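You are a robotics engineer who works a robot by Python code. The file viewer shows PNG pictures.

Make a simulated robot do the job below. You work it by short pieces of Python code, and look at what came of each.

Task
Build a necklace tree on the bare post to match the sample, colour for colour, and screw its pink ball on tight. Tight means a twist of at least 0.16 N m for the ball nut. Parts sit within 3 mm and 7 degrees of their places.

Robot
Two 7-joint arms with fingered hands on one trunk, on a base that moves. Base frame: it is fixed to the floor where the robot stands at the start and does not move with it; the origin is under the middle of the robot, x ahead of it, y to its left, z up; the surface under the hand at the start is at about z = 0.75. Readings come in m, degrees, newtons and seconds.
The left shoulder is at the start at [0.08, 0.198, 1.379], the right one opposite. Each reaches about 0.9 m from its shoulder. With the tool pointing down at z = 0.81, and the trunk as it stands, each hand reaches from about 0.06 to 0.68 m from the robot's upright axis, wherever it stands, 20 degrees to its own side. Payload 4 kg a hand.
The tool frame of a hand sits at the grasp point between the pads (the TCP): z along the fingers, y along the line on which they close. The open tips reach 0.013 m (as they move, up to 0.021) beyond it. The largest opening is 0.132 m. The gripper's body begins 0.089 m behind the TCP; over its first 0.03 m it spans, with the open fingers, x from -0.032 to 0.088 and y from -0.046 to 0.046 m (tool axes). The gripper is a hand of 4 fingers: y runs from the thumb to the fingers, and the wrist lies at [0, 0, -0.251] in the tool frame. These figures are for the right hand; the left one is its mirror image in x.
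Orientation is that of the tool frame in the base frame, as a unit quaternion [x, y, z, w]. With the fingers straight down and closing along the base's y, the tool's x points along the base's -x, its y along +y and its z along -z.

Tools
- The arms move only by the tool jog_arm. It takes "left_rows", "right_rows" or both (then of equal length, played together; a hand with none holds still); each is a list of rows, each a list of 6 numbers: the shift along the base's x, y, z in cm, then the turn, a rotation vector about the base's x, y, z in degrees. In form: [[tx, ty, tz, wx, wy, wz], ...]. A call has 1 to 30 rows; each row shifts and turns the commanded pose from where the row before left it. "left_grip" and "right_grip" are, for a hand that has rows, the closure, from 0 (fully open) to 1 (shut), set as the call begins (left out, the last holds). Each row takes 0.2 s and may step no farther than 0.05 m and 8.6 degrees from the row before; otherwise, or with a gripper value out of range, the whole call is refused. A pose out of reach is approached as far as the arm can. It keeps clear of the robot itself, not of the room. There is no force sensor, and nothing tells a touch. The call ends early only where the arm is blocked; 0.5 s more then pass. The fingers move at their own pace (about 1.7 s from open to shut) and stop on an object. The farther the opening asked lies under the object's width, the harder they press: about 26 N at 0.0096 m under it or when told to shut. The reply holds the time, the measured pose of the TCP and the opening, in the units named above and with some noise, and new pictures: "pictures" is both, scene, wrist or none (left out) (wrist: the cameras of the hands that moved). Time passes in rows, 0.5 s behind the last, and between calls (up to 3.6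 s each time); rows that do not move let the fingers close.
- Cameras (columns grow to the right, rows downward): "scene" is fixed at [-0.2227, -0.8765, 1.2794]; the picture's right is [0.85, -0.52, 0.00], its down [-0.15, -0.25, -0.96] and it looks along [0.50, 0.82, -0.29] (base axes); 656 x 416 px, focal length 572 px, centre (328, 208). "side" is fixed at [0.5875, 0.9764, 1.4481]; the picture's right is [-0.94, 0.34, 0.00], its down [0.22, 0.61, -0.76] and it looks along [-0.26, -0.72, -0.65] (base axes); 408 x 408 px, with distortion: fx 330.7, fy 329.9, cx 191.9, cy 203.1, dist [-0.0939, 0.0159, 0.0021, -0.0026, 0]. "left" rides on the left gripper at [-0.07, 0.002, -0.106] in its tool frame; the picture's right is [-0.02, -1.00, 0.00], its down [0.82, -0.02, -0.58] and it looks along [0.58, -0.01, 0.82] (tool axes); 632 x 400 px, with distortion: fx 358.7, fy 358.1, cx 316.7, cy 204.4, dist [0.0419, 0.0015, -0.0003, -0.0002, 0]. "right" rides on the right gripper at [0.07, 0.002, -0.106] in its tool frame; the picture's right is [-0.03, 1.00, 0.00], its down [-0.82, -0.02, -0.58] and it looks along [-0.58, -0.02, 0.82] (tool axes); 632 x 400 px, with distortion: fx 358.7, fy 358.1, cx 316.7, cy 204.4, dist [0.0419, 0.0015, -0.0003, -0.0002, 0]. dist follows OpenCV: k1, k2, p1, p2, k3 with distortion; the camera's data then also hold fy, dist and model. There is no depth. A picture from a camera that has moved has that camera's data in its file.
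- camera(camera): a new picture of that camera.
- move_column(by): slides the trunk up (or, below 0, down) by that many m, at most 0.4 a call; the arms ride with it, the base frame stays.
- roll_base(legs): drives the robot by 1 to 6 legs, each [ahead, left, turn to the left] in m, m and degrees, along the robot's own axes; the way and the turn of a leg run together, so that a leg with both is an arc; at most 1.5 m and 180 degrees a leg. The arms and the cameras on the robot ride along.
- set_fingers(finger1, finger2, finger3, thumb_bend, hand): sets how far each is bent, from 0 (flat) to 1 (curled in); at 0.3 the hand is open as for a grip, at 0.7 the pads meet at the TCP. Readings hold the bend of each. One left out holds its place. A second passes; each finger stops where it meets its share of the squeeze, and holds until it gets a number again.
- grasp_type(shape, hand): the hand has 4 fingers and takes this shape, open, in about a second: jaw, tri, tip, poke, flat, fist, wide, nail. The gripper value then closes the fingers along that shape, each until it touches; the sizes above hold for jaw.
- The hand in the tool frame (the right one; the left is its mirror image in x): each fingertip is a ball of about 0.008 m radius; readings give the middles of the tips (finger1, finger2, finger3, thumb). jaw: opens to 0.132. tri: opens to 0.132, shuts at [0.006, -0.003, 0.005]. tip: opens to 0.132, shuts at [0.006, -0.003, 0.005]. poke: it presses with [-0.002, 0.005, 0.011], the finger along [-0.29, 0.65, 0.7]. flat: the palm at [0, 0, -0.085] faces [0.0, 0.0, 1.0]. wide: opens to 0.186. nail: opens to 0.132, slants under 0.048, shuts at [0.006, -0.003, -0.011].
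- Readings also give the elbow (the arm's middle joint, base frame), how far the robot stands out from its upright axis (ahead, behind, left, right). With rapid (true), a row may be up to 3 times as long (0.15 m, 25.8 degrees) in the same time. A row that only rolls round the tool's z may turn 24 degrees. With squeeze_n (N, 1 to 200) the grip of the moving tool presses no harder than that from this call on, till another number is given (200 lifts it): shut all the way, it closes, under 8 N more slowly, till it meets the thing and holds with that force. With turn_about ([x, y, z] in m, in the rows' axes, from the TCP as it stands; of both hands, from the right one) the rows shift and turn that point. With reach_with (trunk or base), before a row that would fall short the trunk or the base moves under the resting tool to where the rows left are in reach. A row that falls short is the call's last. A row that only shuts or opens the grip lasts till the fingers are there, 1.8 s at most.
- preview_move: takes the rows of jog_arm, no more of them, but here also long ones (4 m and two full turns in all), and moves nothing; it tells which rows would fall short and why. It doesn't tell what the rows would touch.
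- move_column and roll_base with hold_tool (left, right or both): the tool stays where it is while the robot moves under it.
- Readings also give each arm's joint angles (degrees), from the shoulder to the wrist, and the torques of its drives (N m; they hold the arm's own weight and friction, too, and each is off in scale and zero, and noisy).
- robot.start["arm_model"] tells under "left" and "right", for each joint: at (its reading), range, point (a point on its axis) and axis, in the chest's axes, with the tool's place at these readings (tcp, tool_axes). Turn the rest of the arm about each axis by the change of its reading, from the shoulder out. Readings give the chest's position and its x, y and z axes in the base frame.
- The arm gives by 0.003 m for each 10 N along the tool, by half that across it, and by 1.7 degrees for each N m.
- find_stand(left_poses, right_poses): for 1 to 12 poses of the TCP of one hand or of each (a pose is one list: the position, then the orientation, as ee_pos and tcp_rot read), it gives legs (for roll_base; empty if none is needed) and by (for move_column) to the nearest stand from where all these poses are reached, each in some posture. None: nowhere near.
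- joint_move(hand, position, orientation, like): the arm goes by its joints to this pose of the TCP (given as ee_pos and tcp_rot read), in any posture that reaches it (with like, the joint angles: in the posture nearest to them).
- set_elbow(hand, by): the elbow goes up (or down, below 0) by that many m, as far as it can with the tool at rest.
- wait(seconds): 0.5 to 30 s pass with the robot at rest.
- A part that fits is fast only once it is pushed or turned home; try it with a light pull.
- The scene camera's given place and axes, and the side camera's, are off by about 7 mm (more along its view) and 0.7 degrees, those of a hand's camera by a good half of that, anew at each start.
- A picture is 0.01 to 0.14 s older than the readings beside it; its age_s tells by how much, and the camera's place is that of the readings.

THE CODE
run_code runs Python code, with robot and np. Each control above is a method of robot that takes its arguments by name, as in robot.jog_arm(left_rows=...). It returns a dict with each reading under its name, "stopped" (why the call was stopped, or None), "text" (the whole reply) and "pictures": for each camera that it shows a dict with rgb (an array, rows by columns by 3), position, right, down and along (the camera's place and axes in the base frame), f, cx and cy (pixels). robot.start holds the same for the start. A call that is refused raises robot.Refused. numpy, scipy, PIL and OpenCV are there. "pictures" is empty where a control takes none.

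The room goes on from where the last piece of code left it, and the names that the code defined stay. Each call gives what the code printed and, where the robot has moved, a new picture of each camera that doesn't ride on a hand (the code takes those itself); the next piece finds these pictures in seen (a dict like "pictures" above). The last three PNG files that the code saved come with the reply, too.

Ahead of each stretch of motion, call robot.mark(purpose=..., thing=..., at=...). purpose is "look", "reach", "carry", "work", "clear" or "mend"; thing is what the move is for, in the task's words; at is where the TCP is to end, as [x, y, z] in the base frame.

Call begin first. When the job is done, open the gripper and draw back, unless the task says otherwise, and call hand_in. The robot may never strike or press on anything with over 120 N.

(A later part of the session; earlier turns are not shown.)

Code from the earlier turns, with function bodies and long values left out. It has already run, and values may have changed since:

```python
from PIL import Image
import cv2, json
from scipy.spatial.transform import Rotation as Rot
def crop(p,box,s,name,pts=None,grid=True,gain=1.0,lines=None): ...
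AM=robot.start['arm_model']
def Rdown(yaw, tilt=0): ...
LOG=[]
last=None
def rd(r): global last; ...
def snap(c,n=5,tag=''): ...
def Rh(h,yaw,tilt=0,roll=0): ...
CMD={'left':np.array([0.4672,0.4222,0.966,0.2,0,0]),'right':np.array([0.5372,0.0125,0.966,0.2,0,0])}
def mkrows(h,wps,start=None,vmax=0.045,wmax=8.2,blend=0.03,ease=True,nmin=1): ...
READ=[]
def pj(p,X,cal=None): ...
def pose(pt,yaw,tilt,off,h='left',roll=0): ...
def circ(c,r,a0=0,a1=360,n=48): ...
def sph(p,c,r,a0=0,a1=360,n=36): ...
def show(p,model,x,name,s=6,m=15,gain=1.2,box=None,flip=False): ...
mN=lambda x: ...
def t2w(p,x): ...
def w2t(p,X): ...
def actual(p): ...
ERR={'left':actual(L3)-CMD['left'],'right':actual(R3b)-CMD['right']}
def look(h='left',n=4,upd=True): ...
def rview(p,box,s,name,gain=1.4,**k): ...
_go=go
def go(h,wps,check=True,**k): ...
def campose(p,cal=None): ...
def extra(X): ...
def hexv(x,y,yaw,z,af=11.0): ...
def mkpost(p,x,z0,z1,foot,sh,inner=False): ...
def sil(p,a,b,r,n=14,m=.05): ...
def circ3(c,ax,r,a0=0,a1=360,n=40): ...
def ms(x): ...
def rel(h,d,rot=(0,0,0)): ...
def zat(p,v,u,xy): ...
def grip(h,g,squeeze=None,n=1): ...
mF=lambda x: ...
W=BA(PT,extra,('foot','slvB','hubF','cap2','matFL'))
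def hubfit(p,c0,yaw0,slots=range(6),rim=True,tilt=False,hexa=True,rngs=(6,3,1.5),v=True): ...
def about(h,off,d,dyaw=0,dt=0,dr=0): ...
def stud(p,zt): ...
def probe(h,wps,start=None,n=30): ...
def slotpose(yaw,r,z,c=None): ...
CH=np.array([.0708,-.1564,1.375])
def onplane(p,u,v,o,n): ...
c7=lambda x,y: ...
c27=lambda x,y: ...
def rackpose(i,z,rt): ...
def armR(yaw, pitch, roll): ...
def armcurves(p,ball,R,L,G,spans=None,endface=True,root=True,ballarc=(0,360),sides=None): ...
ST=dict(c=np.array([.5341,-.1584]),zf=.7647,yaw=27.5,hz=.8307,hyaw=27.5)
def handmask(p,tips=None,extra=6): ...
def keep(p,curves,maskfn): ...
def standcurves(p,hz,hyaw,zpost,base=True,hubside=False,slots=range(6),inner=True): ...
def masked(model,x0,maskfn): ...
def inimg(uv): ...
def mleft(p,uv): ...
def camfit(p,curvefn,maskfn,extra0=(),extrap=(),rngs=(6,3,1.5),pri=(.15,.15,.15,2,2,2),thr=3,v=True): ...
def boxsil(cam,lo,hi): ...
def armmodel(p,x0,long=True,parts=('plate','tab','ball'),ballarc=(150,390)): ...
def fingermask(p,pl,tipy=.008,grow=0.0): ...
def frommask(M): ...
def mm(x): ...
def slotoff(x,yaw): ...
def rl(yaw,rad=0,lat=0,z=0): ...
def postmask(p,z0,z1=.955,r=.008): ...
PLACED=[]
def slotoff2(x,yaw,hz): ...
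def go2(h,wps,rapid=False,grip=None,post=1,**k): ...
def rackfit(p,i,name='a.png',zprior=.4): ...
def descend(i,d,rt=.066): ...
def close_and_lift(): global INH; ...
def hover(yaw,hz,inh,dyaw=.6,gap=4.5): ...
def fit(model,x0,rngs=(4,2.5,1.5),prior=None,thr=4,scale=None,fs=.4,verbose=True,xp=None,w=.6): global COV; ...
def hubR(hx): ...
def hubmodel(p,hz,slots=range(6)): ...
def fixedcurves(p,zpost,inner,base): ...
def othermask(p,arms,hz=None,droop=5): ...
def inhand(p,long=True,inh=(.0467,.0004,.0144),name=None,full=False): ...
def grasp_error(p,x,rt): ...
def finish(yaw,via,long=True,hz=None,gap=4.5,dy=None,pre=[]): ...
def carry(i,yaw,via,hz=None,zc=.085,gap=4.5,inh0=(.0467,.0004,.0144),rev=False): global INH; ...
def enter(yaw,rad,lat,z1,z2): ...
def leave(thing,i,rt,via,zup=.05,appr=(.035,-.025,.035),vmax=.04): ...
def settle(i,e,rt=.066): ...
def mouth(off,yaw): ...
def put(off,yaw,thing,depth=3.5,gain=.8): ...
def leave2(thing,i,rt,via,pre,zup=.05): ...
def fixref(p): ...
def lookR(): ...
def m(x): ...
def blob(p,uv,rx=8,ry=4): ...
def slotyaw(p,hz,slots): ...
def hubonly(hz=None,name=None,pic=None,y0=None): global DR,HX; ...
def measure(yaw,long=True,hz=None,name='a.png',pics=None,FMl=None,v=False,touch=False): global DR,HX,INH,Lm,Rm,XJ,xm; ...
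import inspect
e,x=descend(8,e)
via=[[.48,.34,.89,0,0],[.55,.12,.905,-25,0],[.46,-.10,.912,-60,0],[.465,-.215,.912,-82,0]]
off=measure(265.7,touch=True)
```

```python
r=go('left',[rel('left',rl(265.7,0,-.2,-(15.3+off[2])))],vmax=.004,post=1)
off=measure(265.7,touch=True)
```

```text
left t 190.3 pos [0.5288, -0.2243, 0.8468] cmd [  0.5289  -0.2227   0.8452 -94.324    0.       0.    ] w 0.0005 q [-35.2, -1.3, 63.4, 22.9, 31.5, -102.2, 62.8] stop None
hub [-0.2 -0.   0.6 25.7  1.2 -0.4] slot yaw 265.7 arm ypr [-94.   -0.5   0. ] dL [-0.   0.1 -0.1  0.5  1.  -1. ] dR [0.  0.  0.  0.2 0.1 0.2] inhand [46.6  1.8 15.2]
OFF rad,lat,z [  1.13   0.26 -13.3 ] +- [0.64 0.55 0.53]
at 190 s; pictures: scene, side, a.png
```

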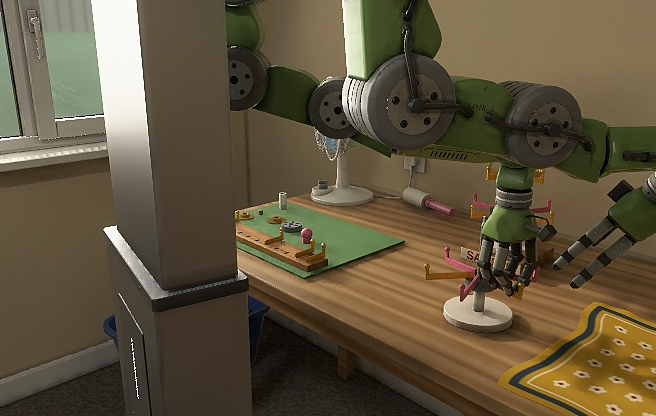

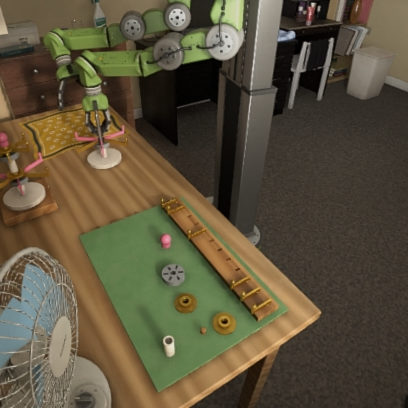

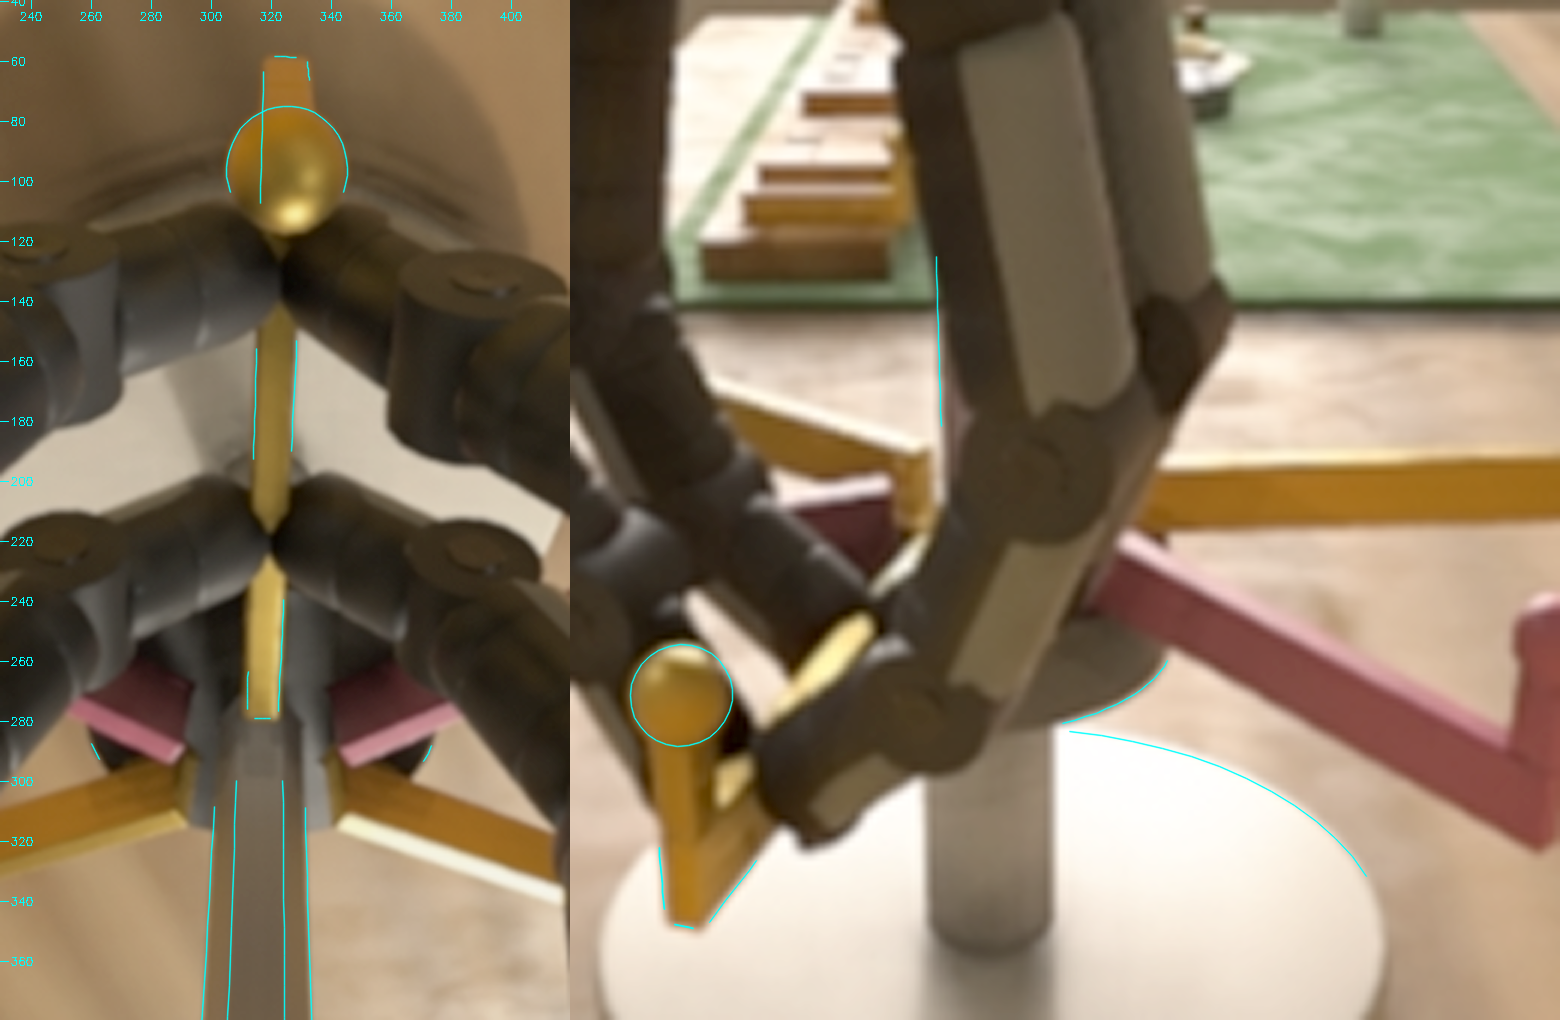

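```python
for k,v in AM['left'].items(): print(k,np.round(v,3).tolist() if not isinstance(v,str) else v)
print({k:v for k,v in last.items() if k not in('pictures','text')})
print(CH); print({k:np.round(v,4) for k,v in W.items()})
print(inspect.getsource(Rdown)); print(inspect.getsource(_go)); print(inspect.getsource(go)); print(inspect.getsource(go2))
print(len(HIST) if 'HIST' in globals() else None)
```

```text
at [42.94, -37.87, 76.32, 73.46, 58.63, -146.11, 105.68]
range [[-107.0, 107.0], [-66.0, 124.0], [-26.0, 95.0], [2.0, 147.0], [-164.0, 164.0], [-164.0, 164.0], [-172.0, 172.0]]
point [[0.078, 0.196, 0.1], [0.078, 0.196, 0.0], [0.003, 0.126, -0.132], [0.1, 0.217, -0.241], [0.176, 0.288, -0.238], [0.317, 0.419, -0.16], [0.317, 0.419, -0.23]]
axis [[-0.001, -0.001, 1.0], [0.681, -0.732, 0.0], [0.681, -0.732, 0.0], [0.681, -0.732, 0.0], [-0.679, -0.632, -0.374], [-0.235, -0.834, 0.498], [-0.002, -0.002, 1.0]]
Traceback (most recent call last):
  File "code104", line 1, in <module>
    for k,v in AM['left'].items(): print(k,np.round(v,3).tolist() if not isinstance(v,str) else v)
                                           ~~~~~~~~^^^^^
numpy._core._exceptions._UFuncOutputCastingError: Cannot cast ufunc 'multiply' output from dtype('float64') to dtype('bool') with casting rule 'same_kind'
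at 190 s; pictures: none, as the robot has not moved
```

```python
def best(X,n=6,cams=('left','right')):
    o=[]
    for i,p in enumerate(LOG):
        if p['cam'] not in cams: continue
        R,t=campose(p); Xc=(np.array(X)-t)@R
        if Xc[2]<.03: continue
        uv=pj(p,X)[0]
        if 30<uv[0]<600 and 30<uv[1]<370: o.append((round(float(np.linalg.norm(Xc)),3),i,uv.round().tolist(),round(float(np.degrees(np.arcsin((t[2]-X[2])/np.linalg.norm(Xc)))))))
    return sorted(o)[:n]
b2=best(W['cap2'],14); b1=best(W['cap1'],14); print(b2); print(b1)
ims=[]
for d,i,uv,el in (b2[0],b2[5],b2[13],b1[0],b1[5],b1[13]):
    r=int(.04/d*358); uu,vv=map(int,uv); im=crop(LOG[i],(uu-r,vv-r,uu+r,vv+r),4,None,gain=1.3,grid=False); ims.append(cv2.resize(im,(450,450)))
Image.fromarray(np.vstack([np.hstack(ims[:3]),np.hstack(ims[3:])])).save('a.png')
print([(h,c.round(3).tolist(),r['left_joint angles']) for h,c,r in READ if h=='left' and c[4]>30][:40:3])
```

```text
[(0.174, 7, [502.0, 302.0], 62), (0.175, 8, [502.0, 304.0], 62), (0.177, 9, [508.0, 312.0], 62), (0.177, 10, [508.0, 312.0], 62), (0.251, 11, [441.0, 320.0], 70), (0.258, 6, [420.0, 280.0], 72), (0.341, 4, [159.0, 70.0], 63), (0.342, 0, [159.0, 70.0], 63), (0.387, 82, [68.0, 273.0], 35), (1.037, 67, [288.0, 259.0], 11), (1.038, 55, [287.0, 261.0], 11), (1.038, 57, [287.0, 261.0], 11), (1.038, 59, [287.0, 261.0], 11), (1.038, 61, [287.0, 260.0], 11)]
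[(0.156, 7, [255.0, 336.0], 81), (0.157, 8, [255.0, 339.0], 81), (0.157, 9, [260.0, 347.0], 83), (0.157, 10, [261.0, 347.0], 83), (0.235, 26, [60.0, 359.0], 58), (0.235, 27, [60.0, 359.0], 58), (0.238, 11, [277.0, 346.0], 85), (0.24, 22, [64.0, 336.0], 58), (0.24, 24, [65.0, 336.0], 58), (0.247, 6, [267.0, 301.0], 82), (0.398, 4, [85.0, 140.0], 50), (0.399, 0, [86.0, 139.0], 50), (0.459, 82, [102.0, 343.0], 29), (1.127, 61, [304.0, 266.0], 10)]
[('left', [0.428, 0.621, 0.896, 30.0, 55.0, 0.0], [86.0, -21.0, 34.6, 78.7, 70.2, -75.9, 44.4]), ('left', [0.442, 0.639, 0.891, 29.0, 58.0, 0.0], [85.3, -16.5, 32.1, 73.9, 73.4, -72.3, 39.1]), ('left', [0.537, -0.166, 0.956, -75.0, 58.0, 0.0], [-31.9, -30.0, 43.5, 85.8, 61.9, -68.6, 56.0]), ('left', [0.518, 0.587, 0.854, 50.0, 56.0, 0.0], [56.0, -30.4, 40.8, 71.8, 19.1, -30.7, 84.3]), ('left', [0.542, -0.161, 0.994, -65.581, 58.0, 0.15], [8.7, -40.9, 46.0, 90.3, 67.4, -70.2, 48.0]), ('left', [0.544, -0.16, 0.969, -65.131, 58.0, 0.0], [-36.0, -37.1, 50.4, 86.6, 48.4, -58.9, 67.0]), ('left', [0.544, -0.16, 0.843, -65.131, 58.0, 0.0], [-36.2, -26.1, 34.0, 72.8, 56.3, -41.0, 44.2])]
at 190 s; pictures: a.png
```

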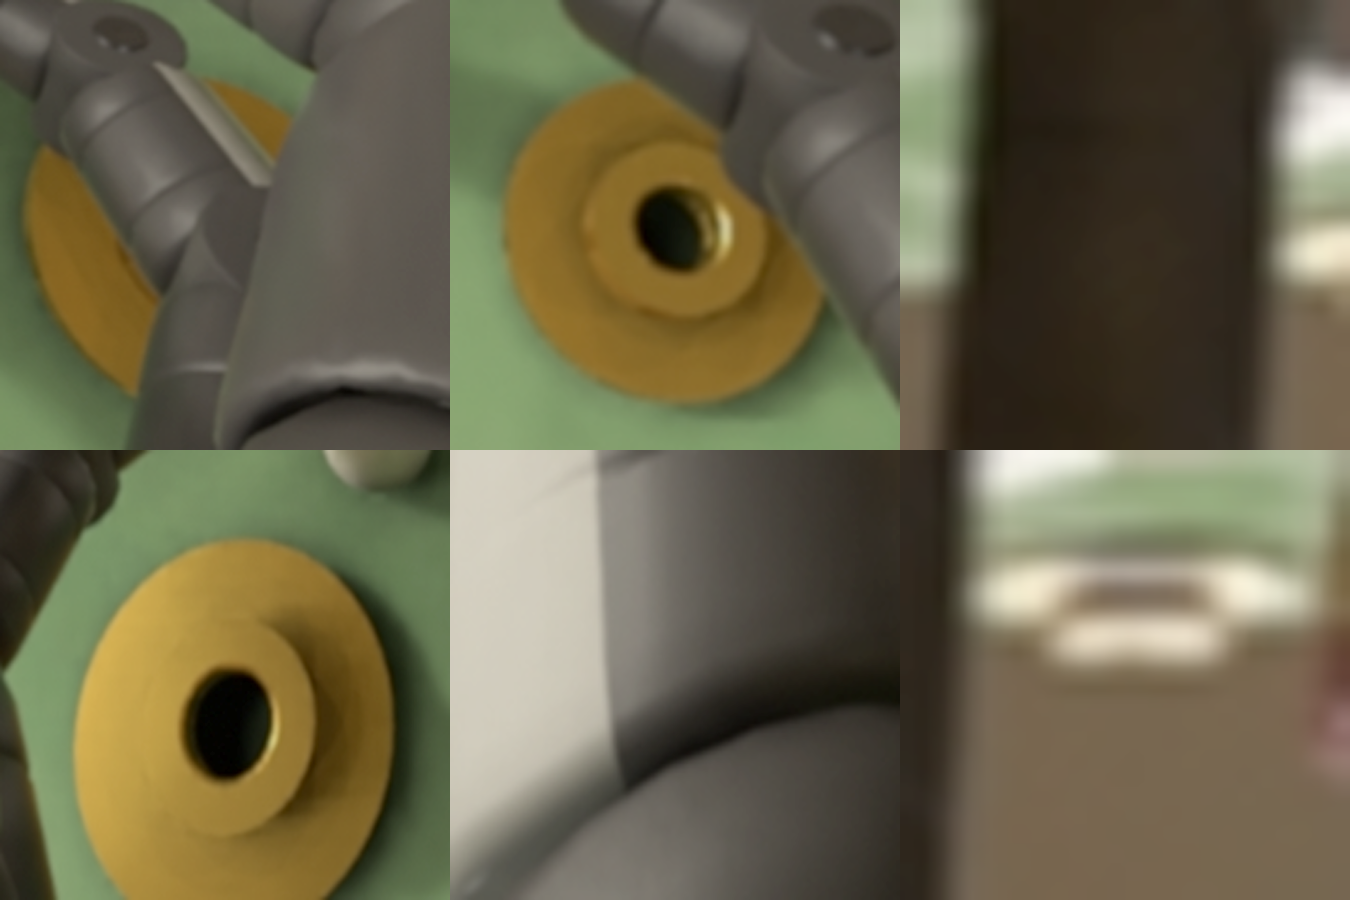

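```python
PLACED.append((265.7,ST['hz'],True))
PIN=np.array([.018,0,.0055])
c=CMD['left'].copy()
hv=pose([*W['cap2'][:2],.812],30,45,PIN)
wps=[c+[0,0,.14,0,0,0],[.545,-.11,.985,-75,0,0],[.58,.12,.925,-35,0,0],[.54,.37,.875,5,15,0],hv]
print(probe('left',wps+[pose([*W['cap2'][:2],.769],30,45,PIN)]))
def wristinfo(path,sh=None):
    sh=np.array(last['chest position'])+[.078,.196,0] if sh is None else sh
    w=np.array([p[:3]+Rh('left',*p[3:])@[0,0,-.251] for p in path])-sh
    return np.c_[np.hypot(w[:,0],w[:,1]),np.degrees(np.arctan2(w[:,1],w[:,0])),-w[:,2],np.linalg.norm(w,axis=1)].round(3)
rows,path=mkrows('left',wps[:],start=c+[0,0,.035,0,0,0],vmax=.042,blend=.04); print(len(rows)); print(wristinfo(path)[::2])
```

```text
(23, 'every row is in reach')
23
[[  0.462 -34.608   0.245   0.523]
 [  0.462 -34.608   0.183   0.497]
 [  0.44  -28.16    0.14    0.462]
 [  0.419 -17.505   0.147   0.444]
 [  0.414  -6.464   0.167   0.447]
 [  0.425   4.406   0.188   0.465]
 [  0.434  15.655   0.207   0.481]
 [  0.435  27.678   0.224   0.489]
 [  0.446  38.369   0.244   0.509]
 [  0.455  48.517   0.269   0.529]
 [  0.45   59.537   0.308   0.545]
 [  0.454  68.483   0.357   0.577]]
at 190 s; pictures: scene, side
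```

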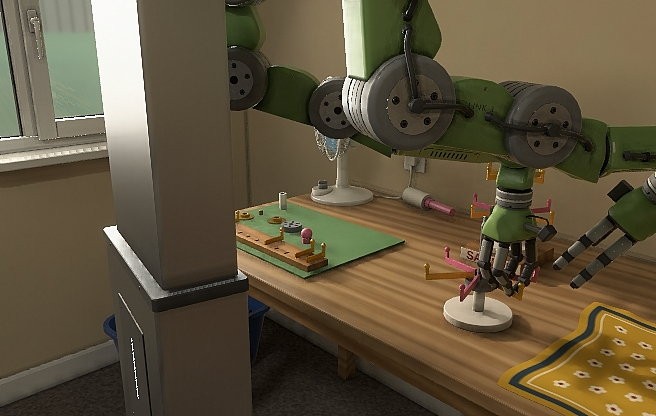

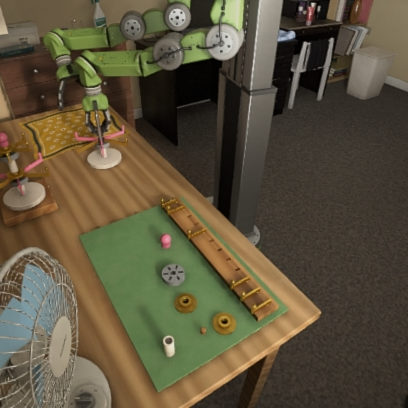

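```python
robot.mark(purpose="clear",thing="long gold arm",at=[float(x) for x in c[:3]+[0,0,.14]])
grip('left',.865)
r=go('left',[c+[0,0,.035,0,0,0]],vmax=.02,quiet=True)
robot.mark(purpose="reach",thing="gold cap for the lower tier",at=[float(x) for x in pose([*W['cap2'][:2],.769],30,45,PIN)[:3]])
wps=[c+[0,0,.14,0,0,0],[.565,-.11,.985,-75,0,0],[.595,.12,.925,-35,0,0],[.55,.37,.875,5,15,0],hv]
r=go('left',wps,grip=.66,vmax=.042,blend=.04,post=1)
pL=look(); pR=lookR()
def capcurves(p,c,R=np.eye(3),G=(7.5,14,28,8,4)):
    """c: centre of the boss top (m)"""
    t=campose(p)[1]; d=R.T@(t-c); az=np.degrees(np.arctan2(d[1],d[0])); z=np.zeros(3)
    cs=[circ(z,G[0]/1000,n=36),circ(z,G[1]/1000,az+100,az+260,24),circ(z,G[1]/1000,az-80,az+80,24),circ([0,0,-G[3]/1000],G[2]/1000,az+100,az+260,40),circ([0,0,-(G[3]+G[4])/1000],G[2]/1000,az-70,az+70,36)]
    return [(p,C@R.T+c) for C in cs]
uv=pj(pL,W['cap2'])[0].astype(int)
a=show(pL,lambda x:capcurves(pL,W['cap2']),None,None,s=4,m=40)
Image.fromarray(a).save('a.png')
rview(pR,(150,110,470,330),4,'b.png')
```

```text
grip 0.0179 jaw [[-0.0183, 0.0178, 0.0063], [0.0184, 0.0167, 0.0047], [0.0177, -0.017, 0.0057], [-0.019, -0.0169, 0.005]] None
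left t 199.3 pos [0.4578, 0.5574, 0.8258] cmd [ 0.4561  0.5578  0.8286 30.     45.      0.    ] w 0.0449 q [69.8, 6.8, 41.1, 27.0, 53.6, -52.6, 43.0] stop None
at 199 s; pictures: scene, side, a.png, b.png
```

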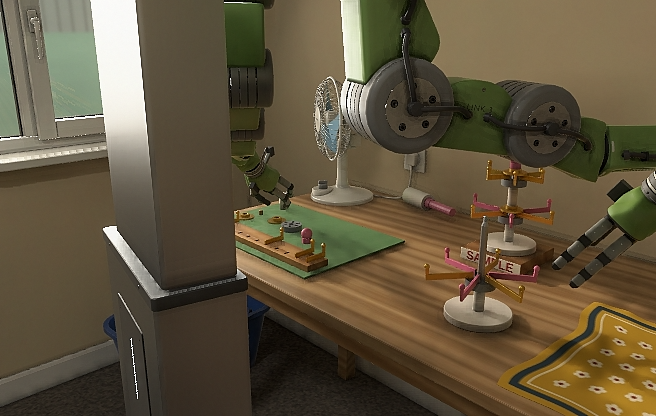

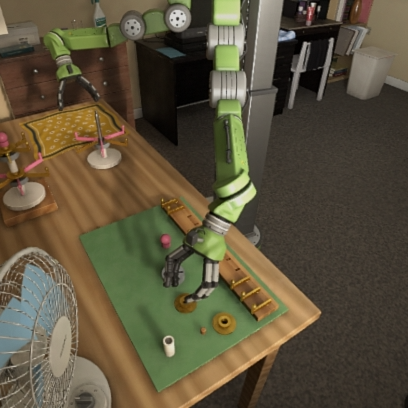

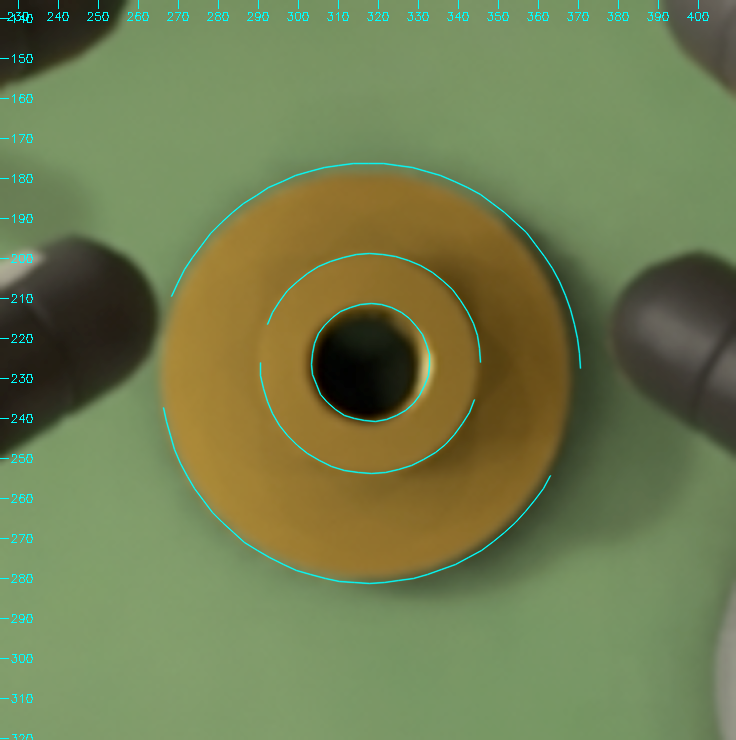

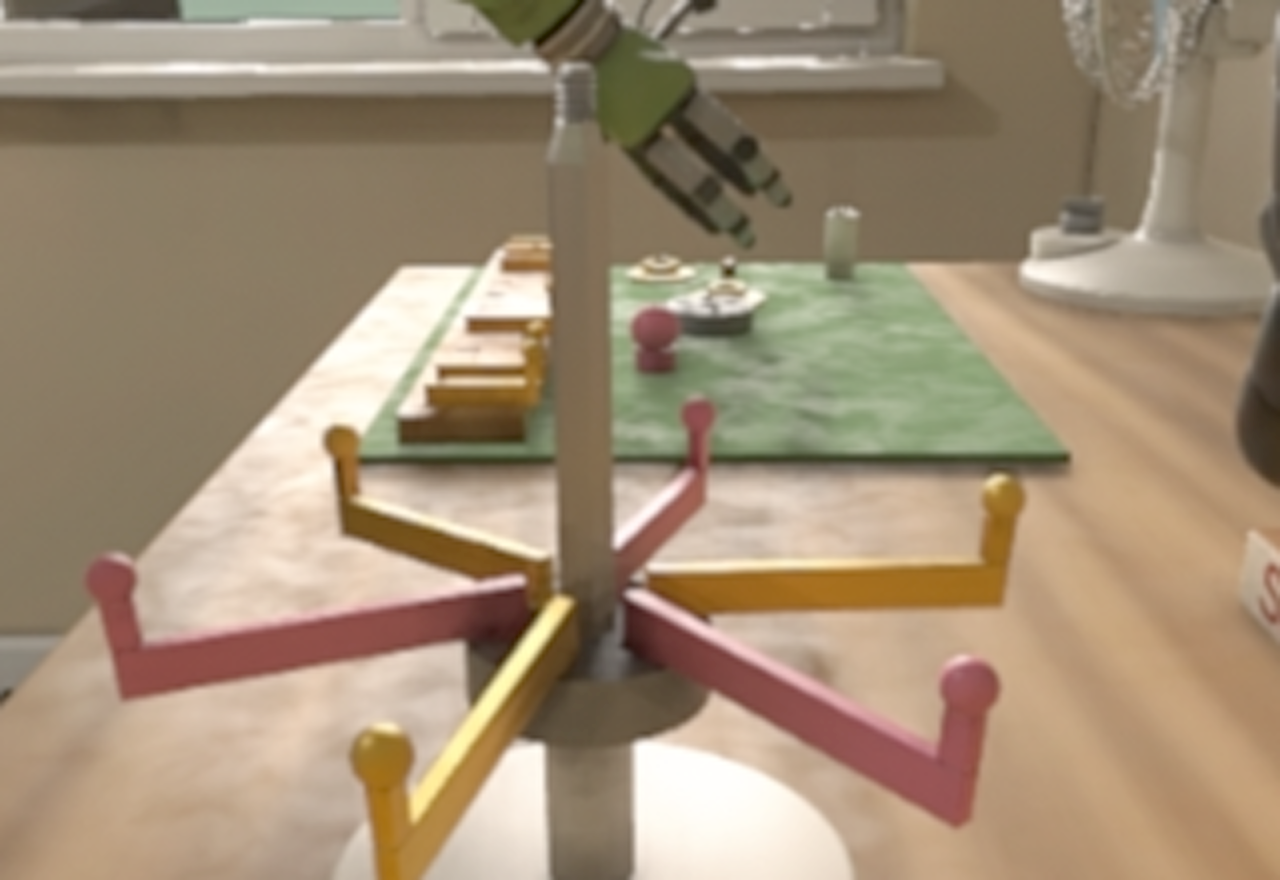

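```python
print(actual(pL).round(4),ERR['left'].round(4), np.mean([r['left_ee_pos'] for r in pL['rs']],0))
def capfit(p,c0,R0=np.eye(3),zs=.5,rs=.3,name='a.png',mask=None,G0=(7.4,14,27.3),tl=.01):
    def m(x): return capcurves(p,x[:3]/1000,Rot.from_rotvec(np.radians([x[6],x[7],0])).as_matrix()@R0,G=(x[3],x[4],x[5],8,4))
    x0=np.r_[np.array(c0)*1000,G0,0,0]
    mm_=m if mask is None else masked(m,x0,frommask(mask))
    x=fit(mm_,x0,rngs=(5,3,1.5),prior=[5,5,zs,rs,rs,rs,tl,tl],thr=2.5)
    if name: show(p,mm_,x,name,s=5,m=30,gain=1.3)
    return x
x=capfit(pL,W['cap2'],rs=1)
tips=np.mean([r['left_fingertips'] for r in pL['rs']],0); print(tips)
print('pinch',t2w(pL,(tips[1]+tips[2])/2))
```

```text
Traceback (most recent call last):
  File "code109", line 1, in <module>
    print(actual(pL).round(4),ERR['left'].round(4), np.mean([r['left_ee_pos'] for r in pL['rs']],0))
                                                             ~^^^^^^^^^^^^^^^
KeyError: 'left_ee_pos'
at 199 s; pictures: none, as the robot has not moved
```

```python
print(actual(pL).round(4),ERR['left'].round(4), pL['rs'][0].keys())
def capfit(p,c0,R0=np.eye(3),zs=.5,rs=.3,name='a.png',mask=None,G0=(7.4,14,27.3),tl=.01):
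    def m(x): return capcurves(p,x[:3]/1000,Rot.from_rotvec(np.radians([x[6],x[7],0])).as_matrix()@R0,G=(x[3],x[4],x[5],8,4))
    x0=np.r_[np.array(c0)*1000,G0,0,0]
    mm_=m if mask is None else masked(m,x0,frommask(mask))
    x=fit(mm_,x0,rngs=(5,3,1.5),prior=[5,5,zs,rs,rs,rs,tl,tl],thr=2.5)
    if name: show(p,mm_,x,name,s=5,m=30,gain=1.3)
    return x
x=capfit(pL,W['cap2'],rs=1)
tips=np.array(last['left_fingertips']); print(tips)
print('pinch',t2w(pL,(tips[1]+tips[2])/2))
# cap shape from earlier pictures
for i in (7,8,9,10,11,6):
    p=LOG[i]; print(i); capfit(p,W['cap1'],rs=1,name='b.png' if i==7 else None)
```

```text
[ 0.457   0.5566  0.8265 30.2007 44.6694  0.1321] [ 0.0009 -0.0011 -0.0021  0.2007 -0.3306  0.1321] dict_keys(['stopped', 'taken'])
fit [448.   553.63 769.3    7.19  13.94  27.09  -0.     0.  ] 
 sd [0.06 0.04 0.5  0.06 0.06 0.08 0.01 0.01] n 149 med 0.16 inl 0.9
[[-0.0178  0.0298  0.0049]
 [ 0.0174  0.0292  0.0045]
 [ 0.018  -0.0304  0.0054]
 [-0.0183 -0.0301  0.0048]]
pinch [0.4495 0.5515 0.8106]
7
fit [383.58 632.63 769.31   7.19  13.8   26.86  -0.    -0.  ] 
 sd [0.04 0.07 0.5  0.06 0.06 0.09 0.01 0.01] n 126 med 0.14 inl 0.88
8
fit [384.22 633.42 769.32   7.26  13.89  27.04  -0.    -0.  ] 
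 sd [0.04 0.08 0.5  0.06 0.06 0.09 0.01 0.01] n 126 med 0.16 inl 0.87
9
fit [383.9  633.18 769.32   7.19  13.82  26.97  -0.    -0.  ] 
 sd [0.04 0.07 0.5  0.06 0.06 0.09 0.01 0.01] n 120 med 0.14 inl 0.86
10
fit [383.75 633.24 769.31   7.3   13.88  27.1   -0.    -0.  ] 
 sd [0.04 0.07 0.5  0.05 0.06 0.1  0.01 0.01] n 109 med 0.2 inl 0.88
11
fit [383.77 633.56 769.3    7.35  13.94  27.19  -0.    -0.  ] 
 sd [0.04 0.06 0.5  0.06 0.06 0.07 0.01 0.01] n 152 med 0.1 inl 0.96
6
fit [384.03 633.56 769.28   7.3   13.91  27.06  -0.    -0.  ] 
 sd [0.04 0.08 0.5  0.07 0.06 0.07 0.01 0.01] n 152 med 0.1 inl 0.97
at 199 s; pictures: a.png, b.png
```

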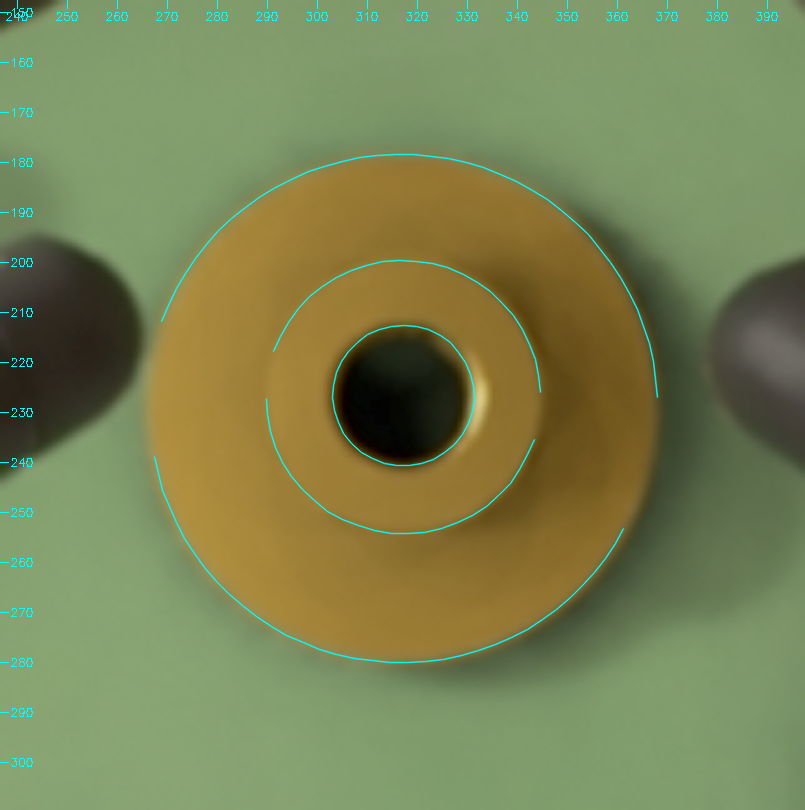

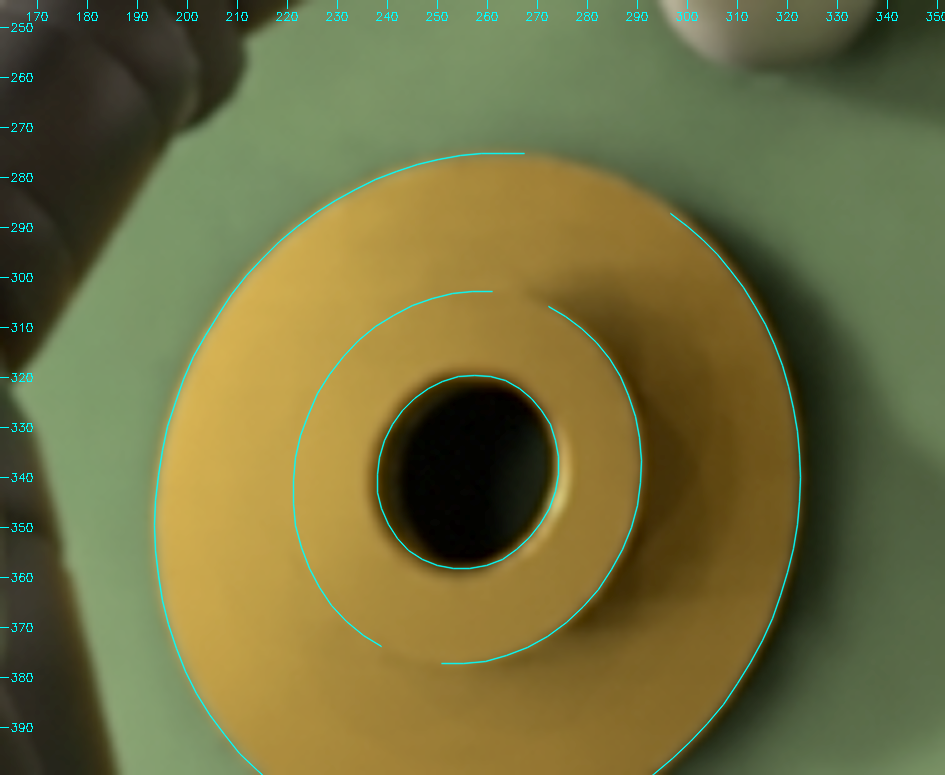

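```python
CG=(7.25,13.9,27.05)
d=np.array([448.0,553.6,769.8])-t2w(pL,[.018,0,.005])*1000; print(d)
r=go('left',[rel('left',[d[0],d[1],d[2]*.4]),rel('left',d)],vmax=.012,post=1,blend=.01)
pL=look(); x=capfit(pL,[.448,.5536,.7693],G0=CG,rs=.05,zs=1)
tips=np.array(last['left_fingertips']); print(tips)
print('cap in tool',w2t(pL,x[:3]/1000).round(4),'cap - pinch',(x[:3]-t2w(pL,[.018,0,.005])*1000).round(2),actual(pL).round(4))
crop(pL,(180,100,460,330),3,'b.png',gain=1.3,lines=[pj(pL,sph(pL,t2w(pL,t),.008)) for t in tips])
```

```text
[ -1.0086   1.6344 -40.538 ]
left t 201.0 pos [0.4563, 0.5583, 0.7861] cmd [ 0.4551  0.5594  0.7881 30.     45.      0.    ] w 0.0449 q [70.0, 15.8, 28.6, 22.5, 57.8, -45.7, 32.5] stop None
fit [447.11 553.45 769.11   7.22  13.92  27.04  -0.     0.  ] 
 sd [0.04 0.03 0.27 0.03 0.03 0.04 0.01 0.01] n 157 med 0.16 inl 0.92
[[-0.0178  0.0298  0.0049]
 [ 0.0174  0.0292  0.0045]
 [ 0.018  -0.0304  0.0054]
 [-0.0183 -0.0301  0.0048]]
cap in tool [ 0.019  -0.0004  0.0064] cap - pinch [ 0.49 -0.22 -1.72] [ 0.4546  0.5584  0.787  30.2292 44.6593  0.0647]
at 201 s; pictures: scene, side, a.png, b.png
```

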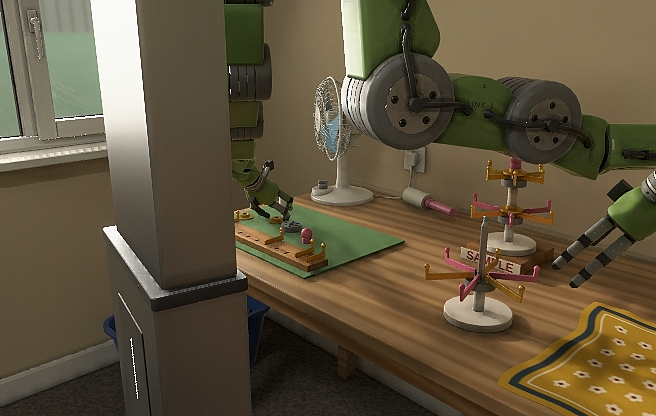

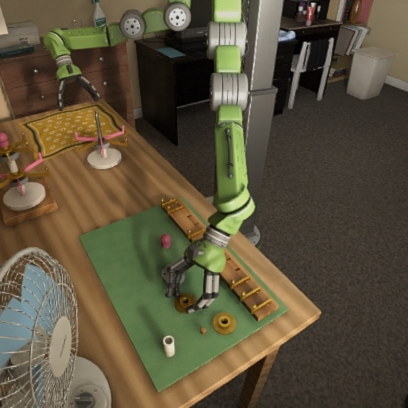

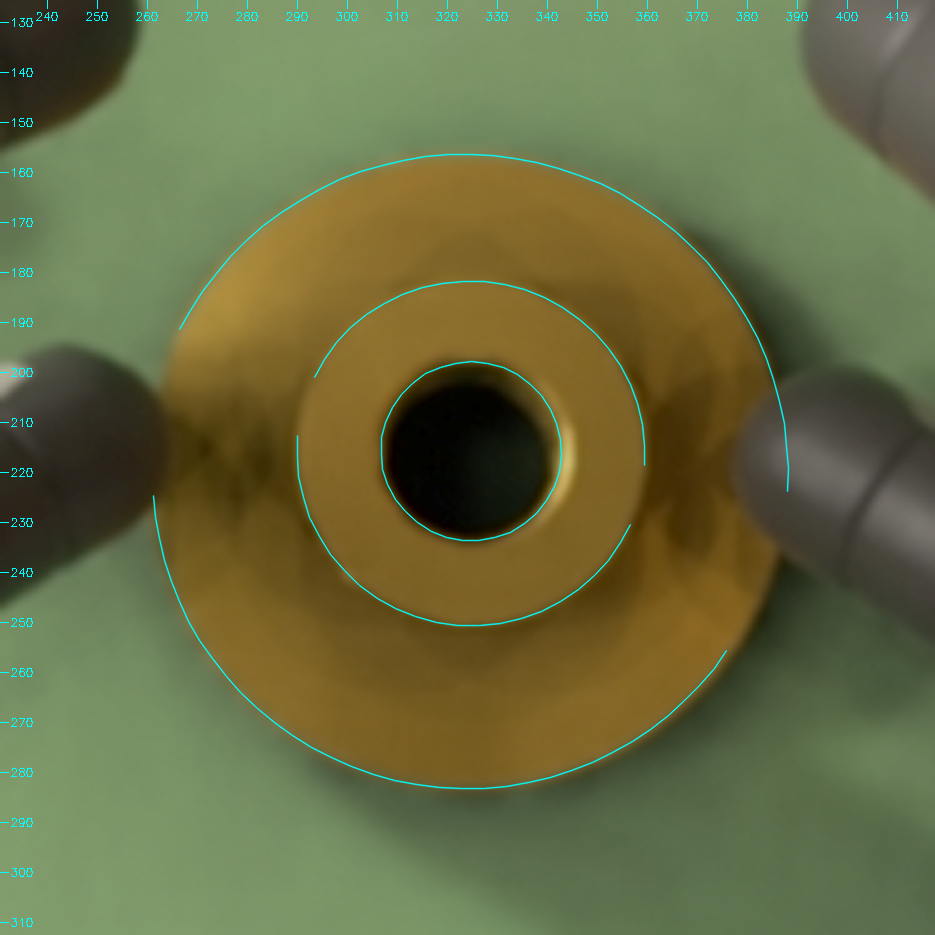

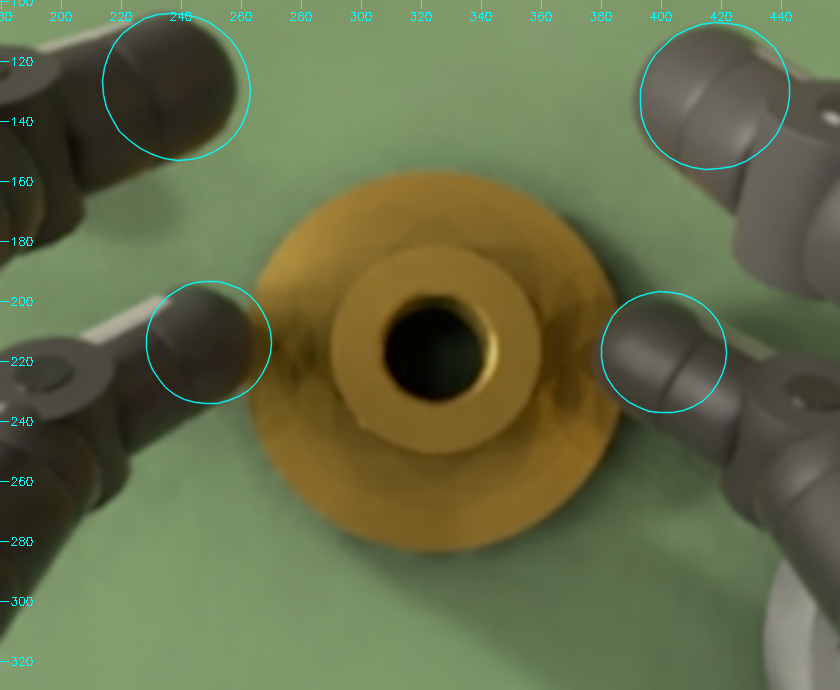

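```python
r=go('left',[rel('left',rl(30,.2,-1.0,-1.5))],nmin=2,quiet=True)
r=grip('left',.86,squeeze=16)
p0=look(); x0=capfit(p0,x[:3]/1000,G0=CG,rs=.05,zs=1,name=None)
print('cap in tool',w2t(p0,x0[:3]/1000).round(4),actual(p0).round(4))
crop(p0,(200,100,440,330),3,'b.png',gain=1.3)
```

```text
grip 0.0266 jaw [[-0.0182, 0.0041, -0.0019], [0.0184, 0.026, 0.0063], [0.018, -0.027, 0.0047], [-0.0191, -0.0101, -0.0005]] None
fit [446.44 553.73 769.38   7.2   13.91  27.06  -0.     0.  ] 
 sd [0.04 0.03 0.29 0.03 0.03 0.04 0.01 0.01] n 139 med 0.2 inl 0.89
cap in tool [0.0192 0.0002 0.0053] [ 0.4551  0.5585  0.7866 30.1594 44.6815 -0.0398]
at 207 s; pictures: scene, side, b.png
```

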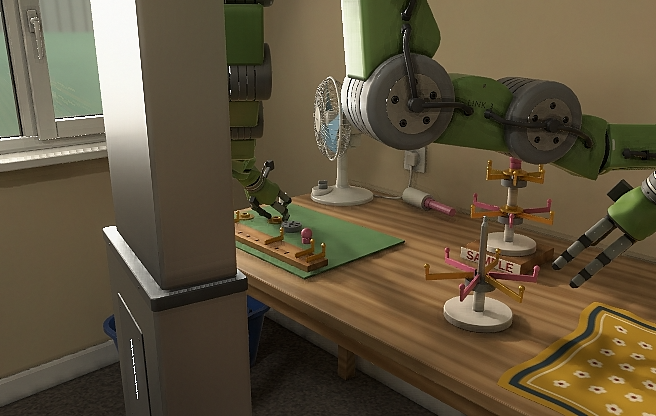

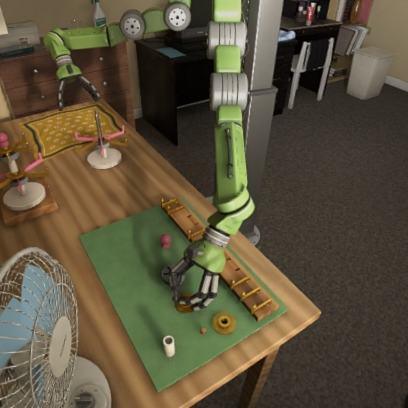

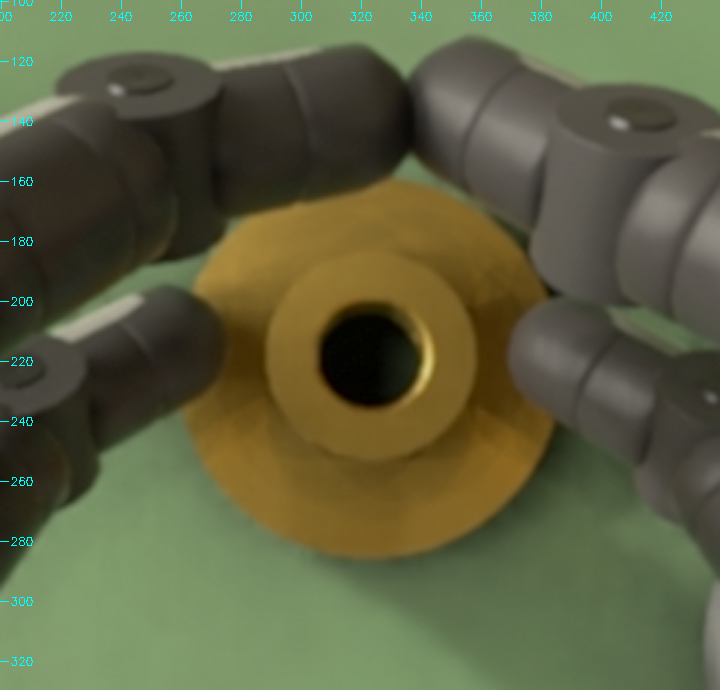

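```python
SC=np.array([.8155,.025])
ims=[]
for X in ([*SC,.965],[*SC,.875]):
    b=best(X,40); print(b[:40:2])
    seen_=[]
    for d,i,uv,el in b:
        if any(abs(el-e)<4 for e in seen_): continue
        seen_.append(el); r=int(.045/d*358); uu,vv=map(int,uv); im=crop(LOG[i],(uu-r,vv-r,uu+r,vv+r),4,None,gain=1.3,grid=False)
        if LOG[i]['cam']=='right' and LOG[i]['down'][2]>0: im=im[::-1,::-1]
        ims.append(cv2.resize(im,(400,400),interpolation=cv2.INTER_CUBIC)); print('use',d,i,el)
        if len(seen_)==3: break
while len(ims)<6: ims.append(np.zeros((400,400,3),np.uint8))
Image.fromarray(np.vstack([np.hstack(ims[:3]),np.hstack(ims[3:6])])).save('a.png')
pR=fixref(snap('right',12)); uv=pj(pR,W['cap1'])[0].astype(int); rview(pR,(uv[0]-40,uv[1]-25,uv[0]+20,uv[1]+25),16,'b.png',gain=1.0)
print({k:v for k,v in last.items() if k.startswith('left')})
```

```text
[(0.438, 2, [381.0, 346.0], 18)]
use 0.438 2 18
[(0.374, 12, [285.0, 39.0], 43), (0.525, 107, [43.0, 252.0], 11), (0.526, 67, [44.0, 251.0], 11), (0.526, 71, [45.0, 251.0], 11), (0.526, 75, [44.0, 251.0], 11), (0.526, 84, [44.0, 252.0], 11), (0.526, 88, [44.0, 252.0], 11), (0.526, 96, [44.0, 251.0], 11), (0.526, 100, [44.0, 252.0], 11), (0.527, 53, [46.0, 251.0], 11), (0.527, 57, [45.0, 251.0], 11), (0.527, 92, [46.0, 250.0], 11), (0.527, 109, [46.0, 251.0], 11), (0.527, 113, [46.0, 251.0], 11), (0.527, 121, [46.0, 251.0], 11), (0.528, 63, [48.0, 250.0], 11), (0.528, 102, [49.0, 250.0], 11), (0.529, 125, [47.0, 250.0], 11), (0.531, 17, [48.0, 252.0], 10), (0.531, 21, [49.0, 251.0], 10)]
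use 0.374 12 43
use 0.474 2 29
use 0.525 107 11
{'left_ee_pos': [0.4568, 0.559, 0.7872], 'left_tcp_rot': [-0.241, 0.893, 0.098, 0.368], 'left_gripper_width': 0.0266, 'left_shape': 'jaw', 'left_bend': [0.74, 0.59, 0.59, 0.64], 'left_fingertips': [[-0.0182, 0.0041, -0.0019], [0.0184, 0.026, 0.0063], [0.018, -0.027, 0.0047], [-0.0191, -0.0101, -0.0005]], 'left_joint angles': [69.9, 16.2, 28.1, 22.3, 57.9, -45.4, 32.3], 'left_joint torques': [0.5, 12.26, 8.13, 4.04, 0.18, 0.09, 0.02], 'left_elbow': [0.2113, 0.2188, 1.1176], "left joints allow a turn about the tool's z of": [210.0, -150.0]}
at 210 s; pictures: a.png, b.png
```

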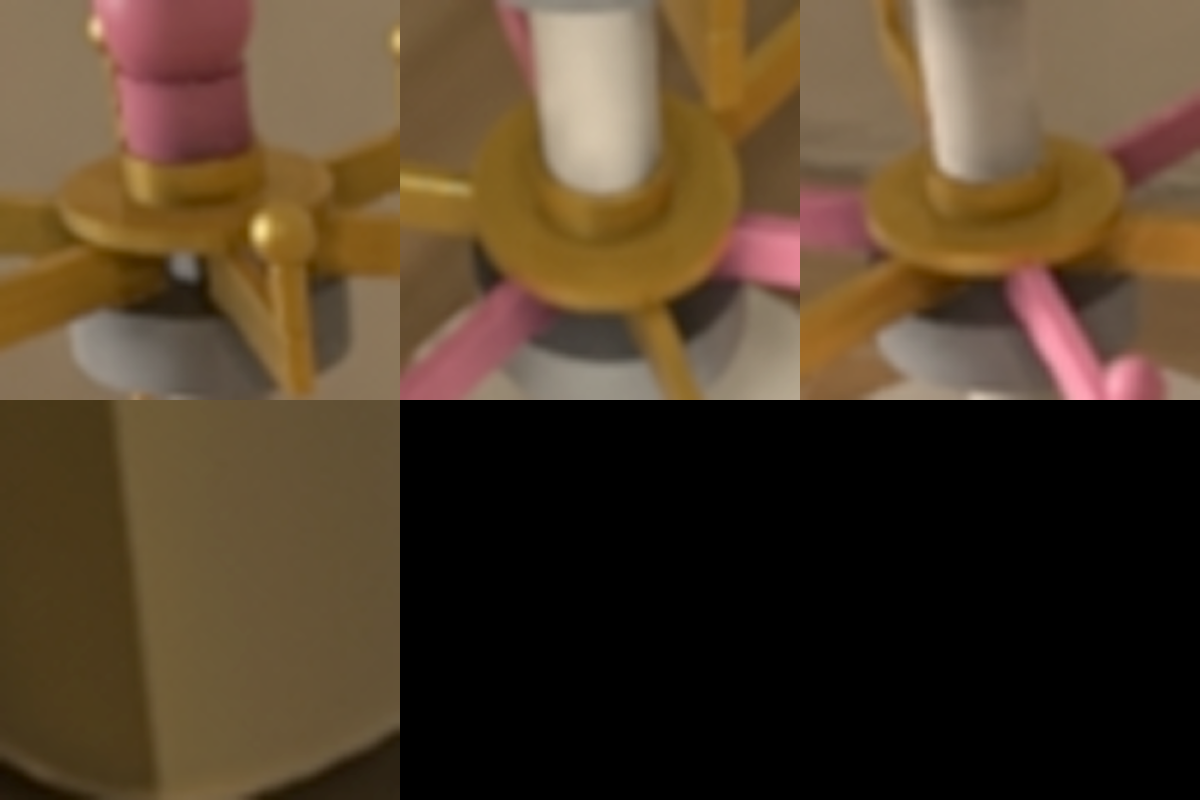

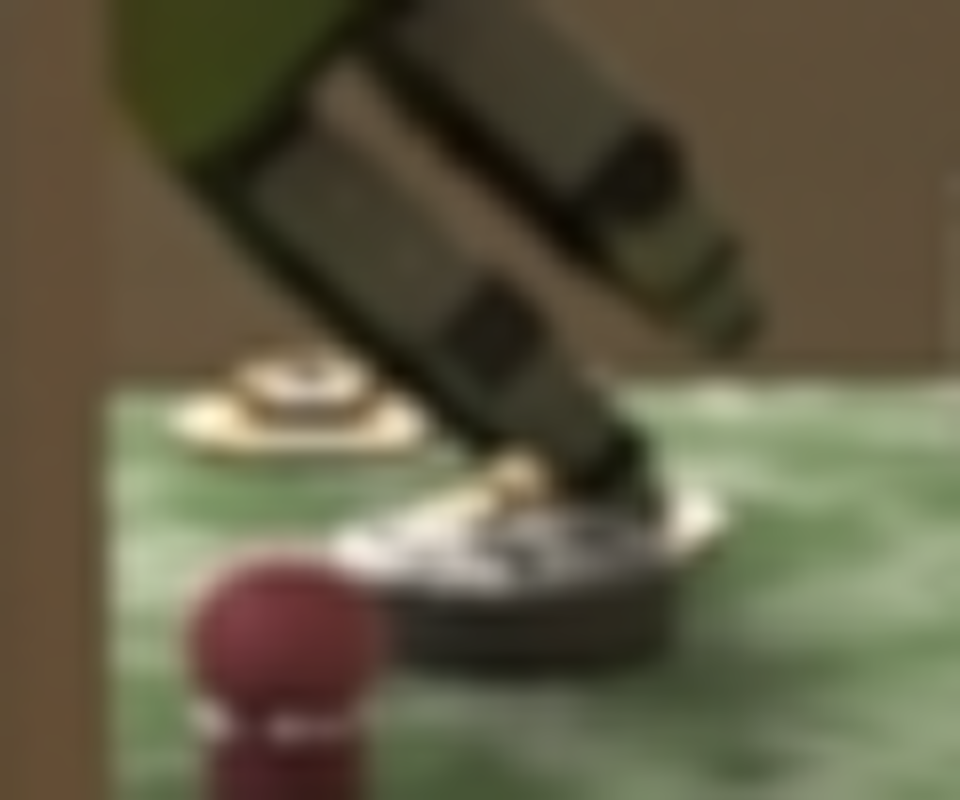

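```python
robot.mark(purpose="mend",thing="gold cap for the lower tier: pinch its boss",at=[float(x) for x in CMD['left'][:3]+[0,0,.001]])
r=go('left',[rel('left',[0,0,1.0])],nmin=2,quiet=True)
r=rd(robot.set_fingers(finger1=.52,thumb_bend=.52,finger2=.65,finger3=.65,hand='left')); print(r['left_bend'],r['left_fingertips'],r['stopped'])
p0=look(); x0=capfit(p0,x0[:3]/1000,G0=(7.2,13.9,27.05),rs=.05,zs=1,name=None)
print('cap in tool',w2t(p0,x0[:3]/1000).round(4),actual(p0).round(4))
crop(p0,(200,100,440,330),3,'b.png',gain=1.3)
```

```text
[0.59, 0.59, 0.58, 0.52] [[-0.0179, 0.0258, 0.0061], [0.0184, 0.026, 0.0063], [0.0176, -0.027, 0.0057], [-0.019, -0.0376, 0.0056]] None
fit [447.95 554.64 768.41   7.18  13.91  27.03  -0.     0.  ] 
 sd [0.04 0.03 0.27 0.03 0.03 0.04 0.01 0.01] n 153 med 0.18 inl 0.95
cap in tool [0.0194 0.0002 0.0055] [ 0.4566  0.5595  0.7859 30.3631 44.6555  0.2665]
at 212 s; pictures: scene, side, b.png
```

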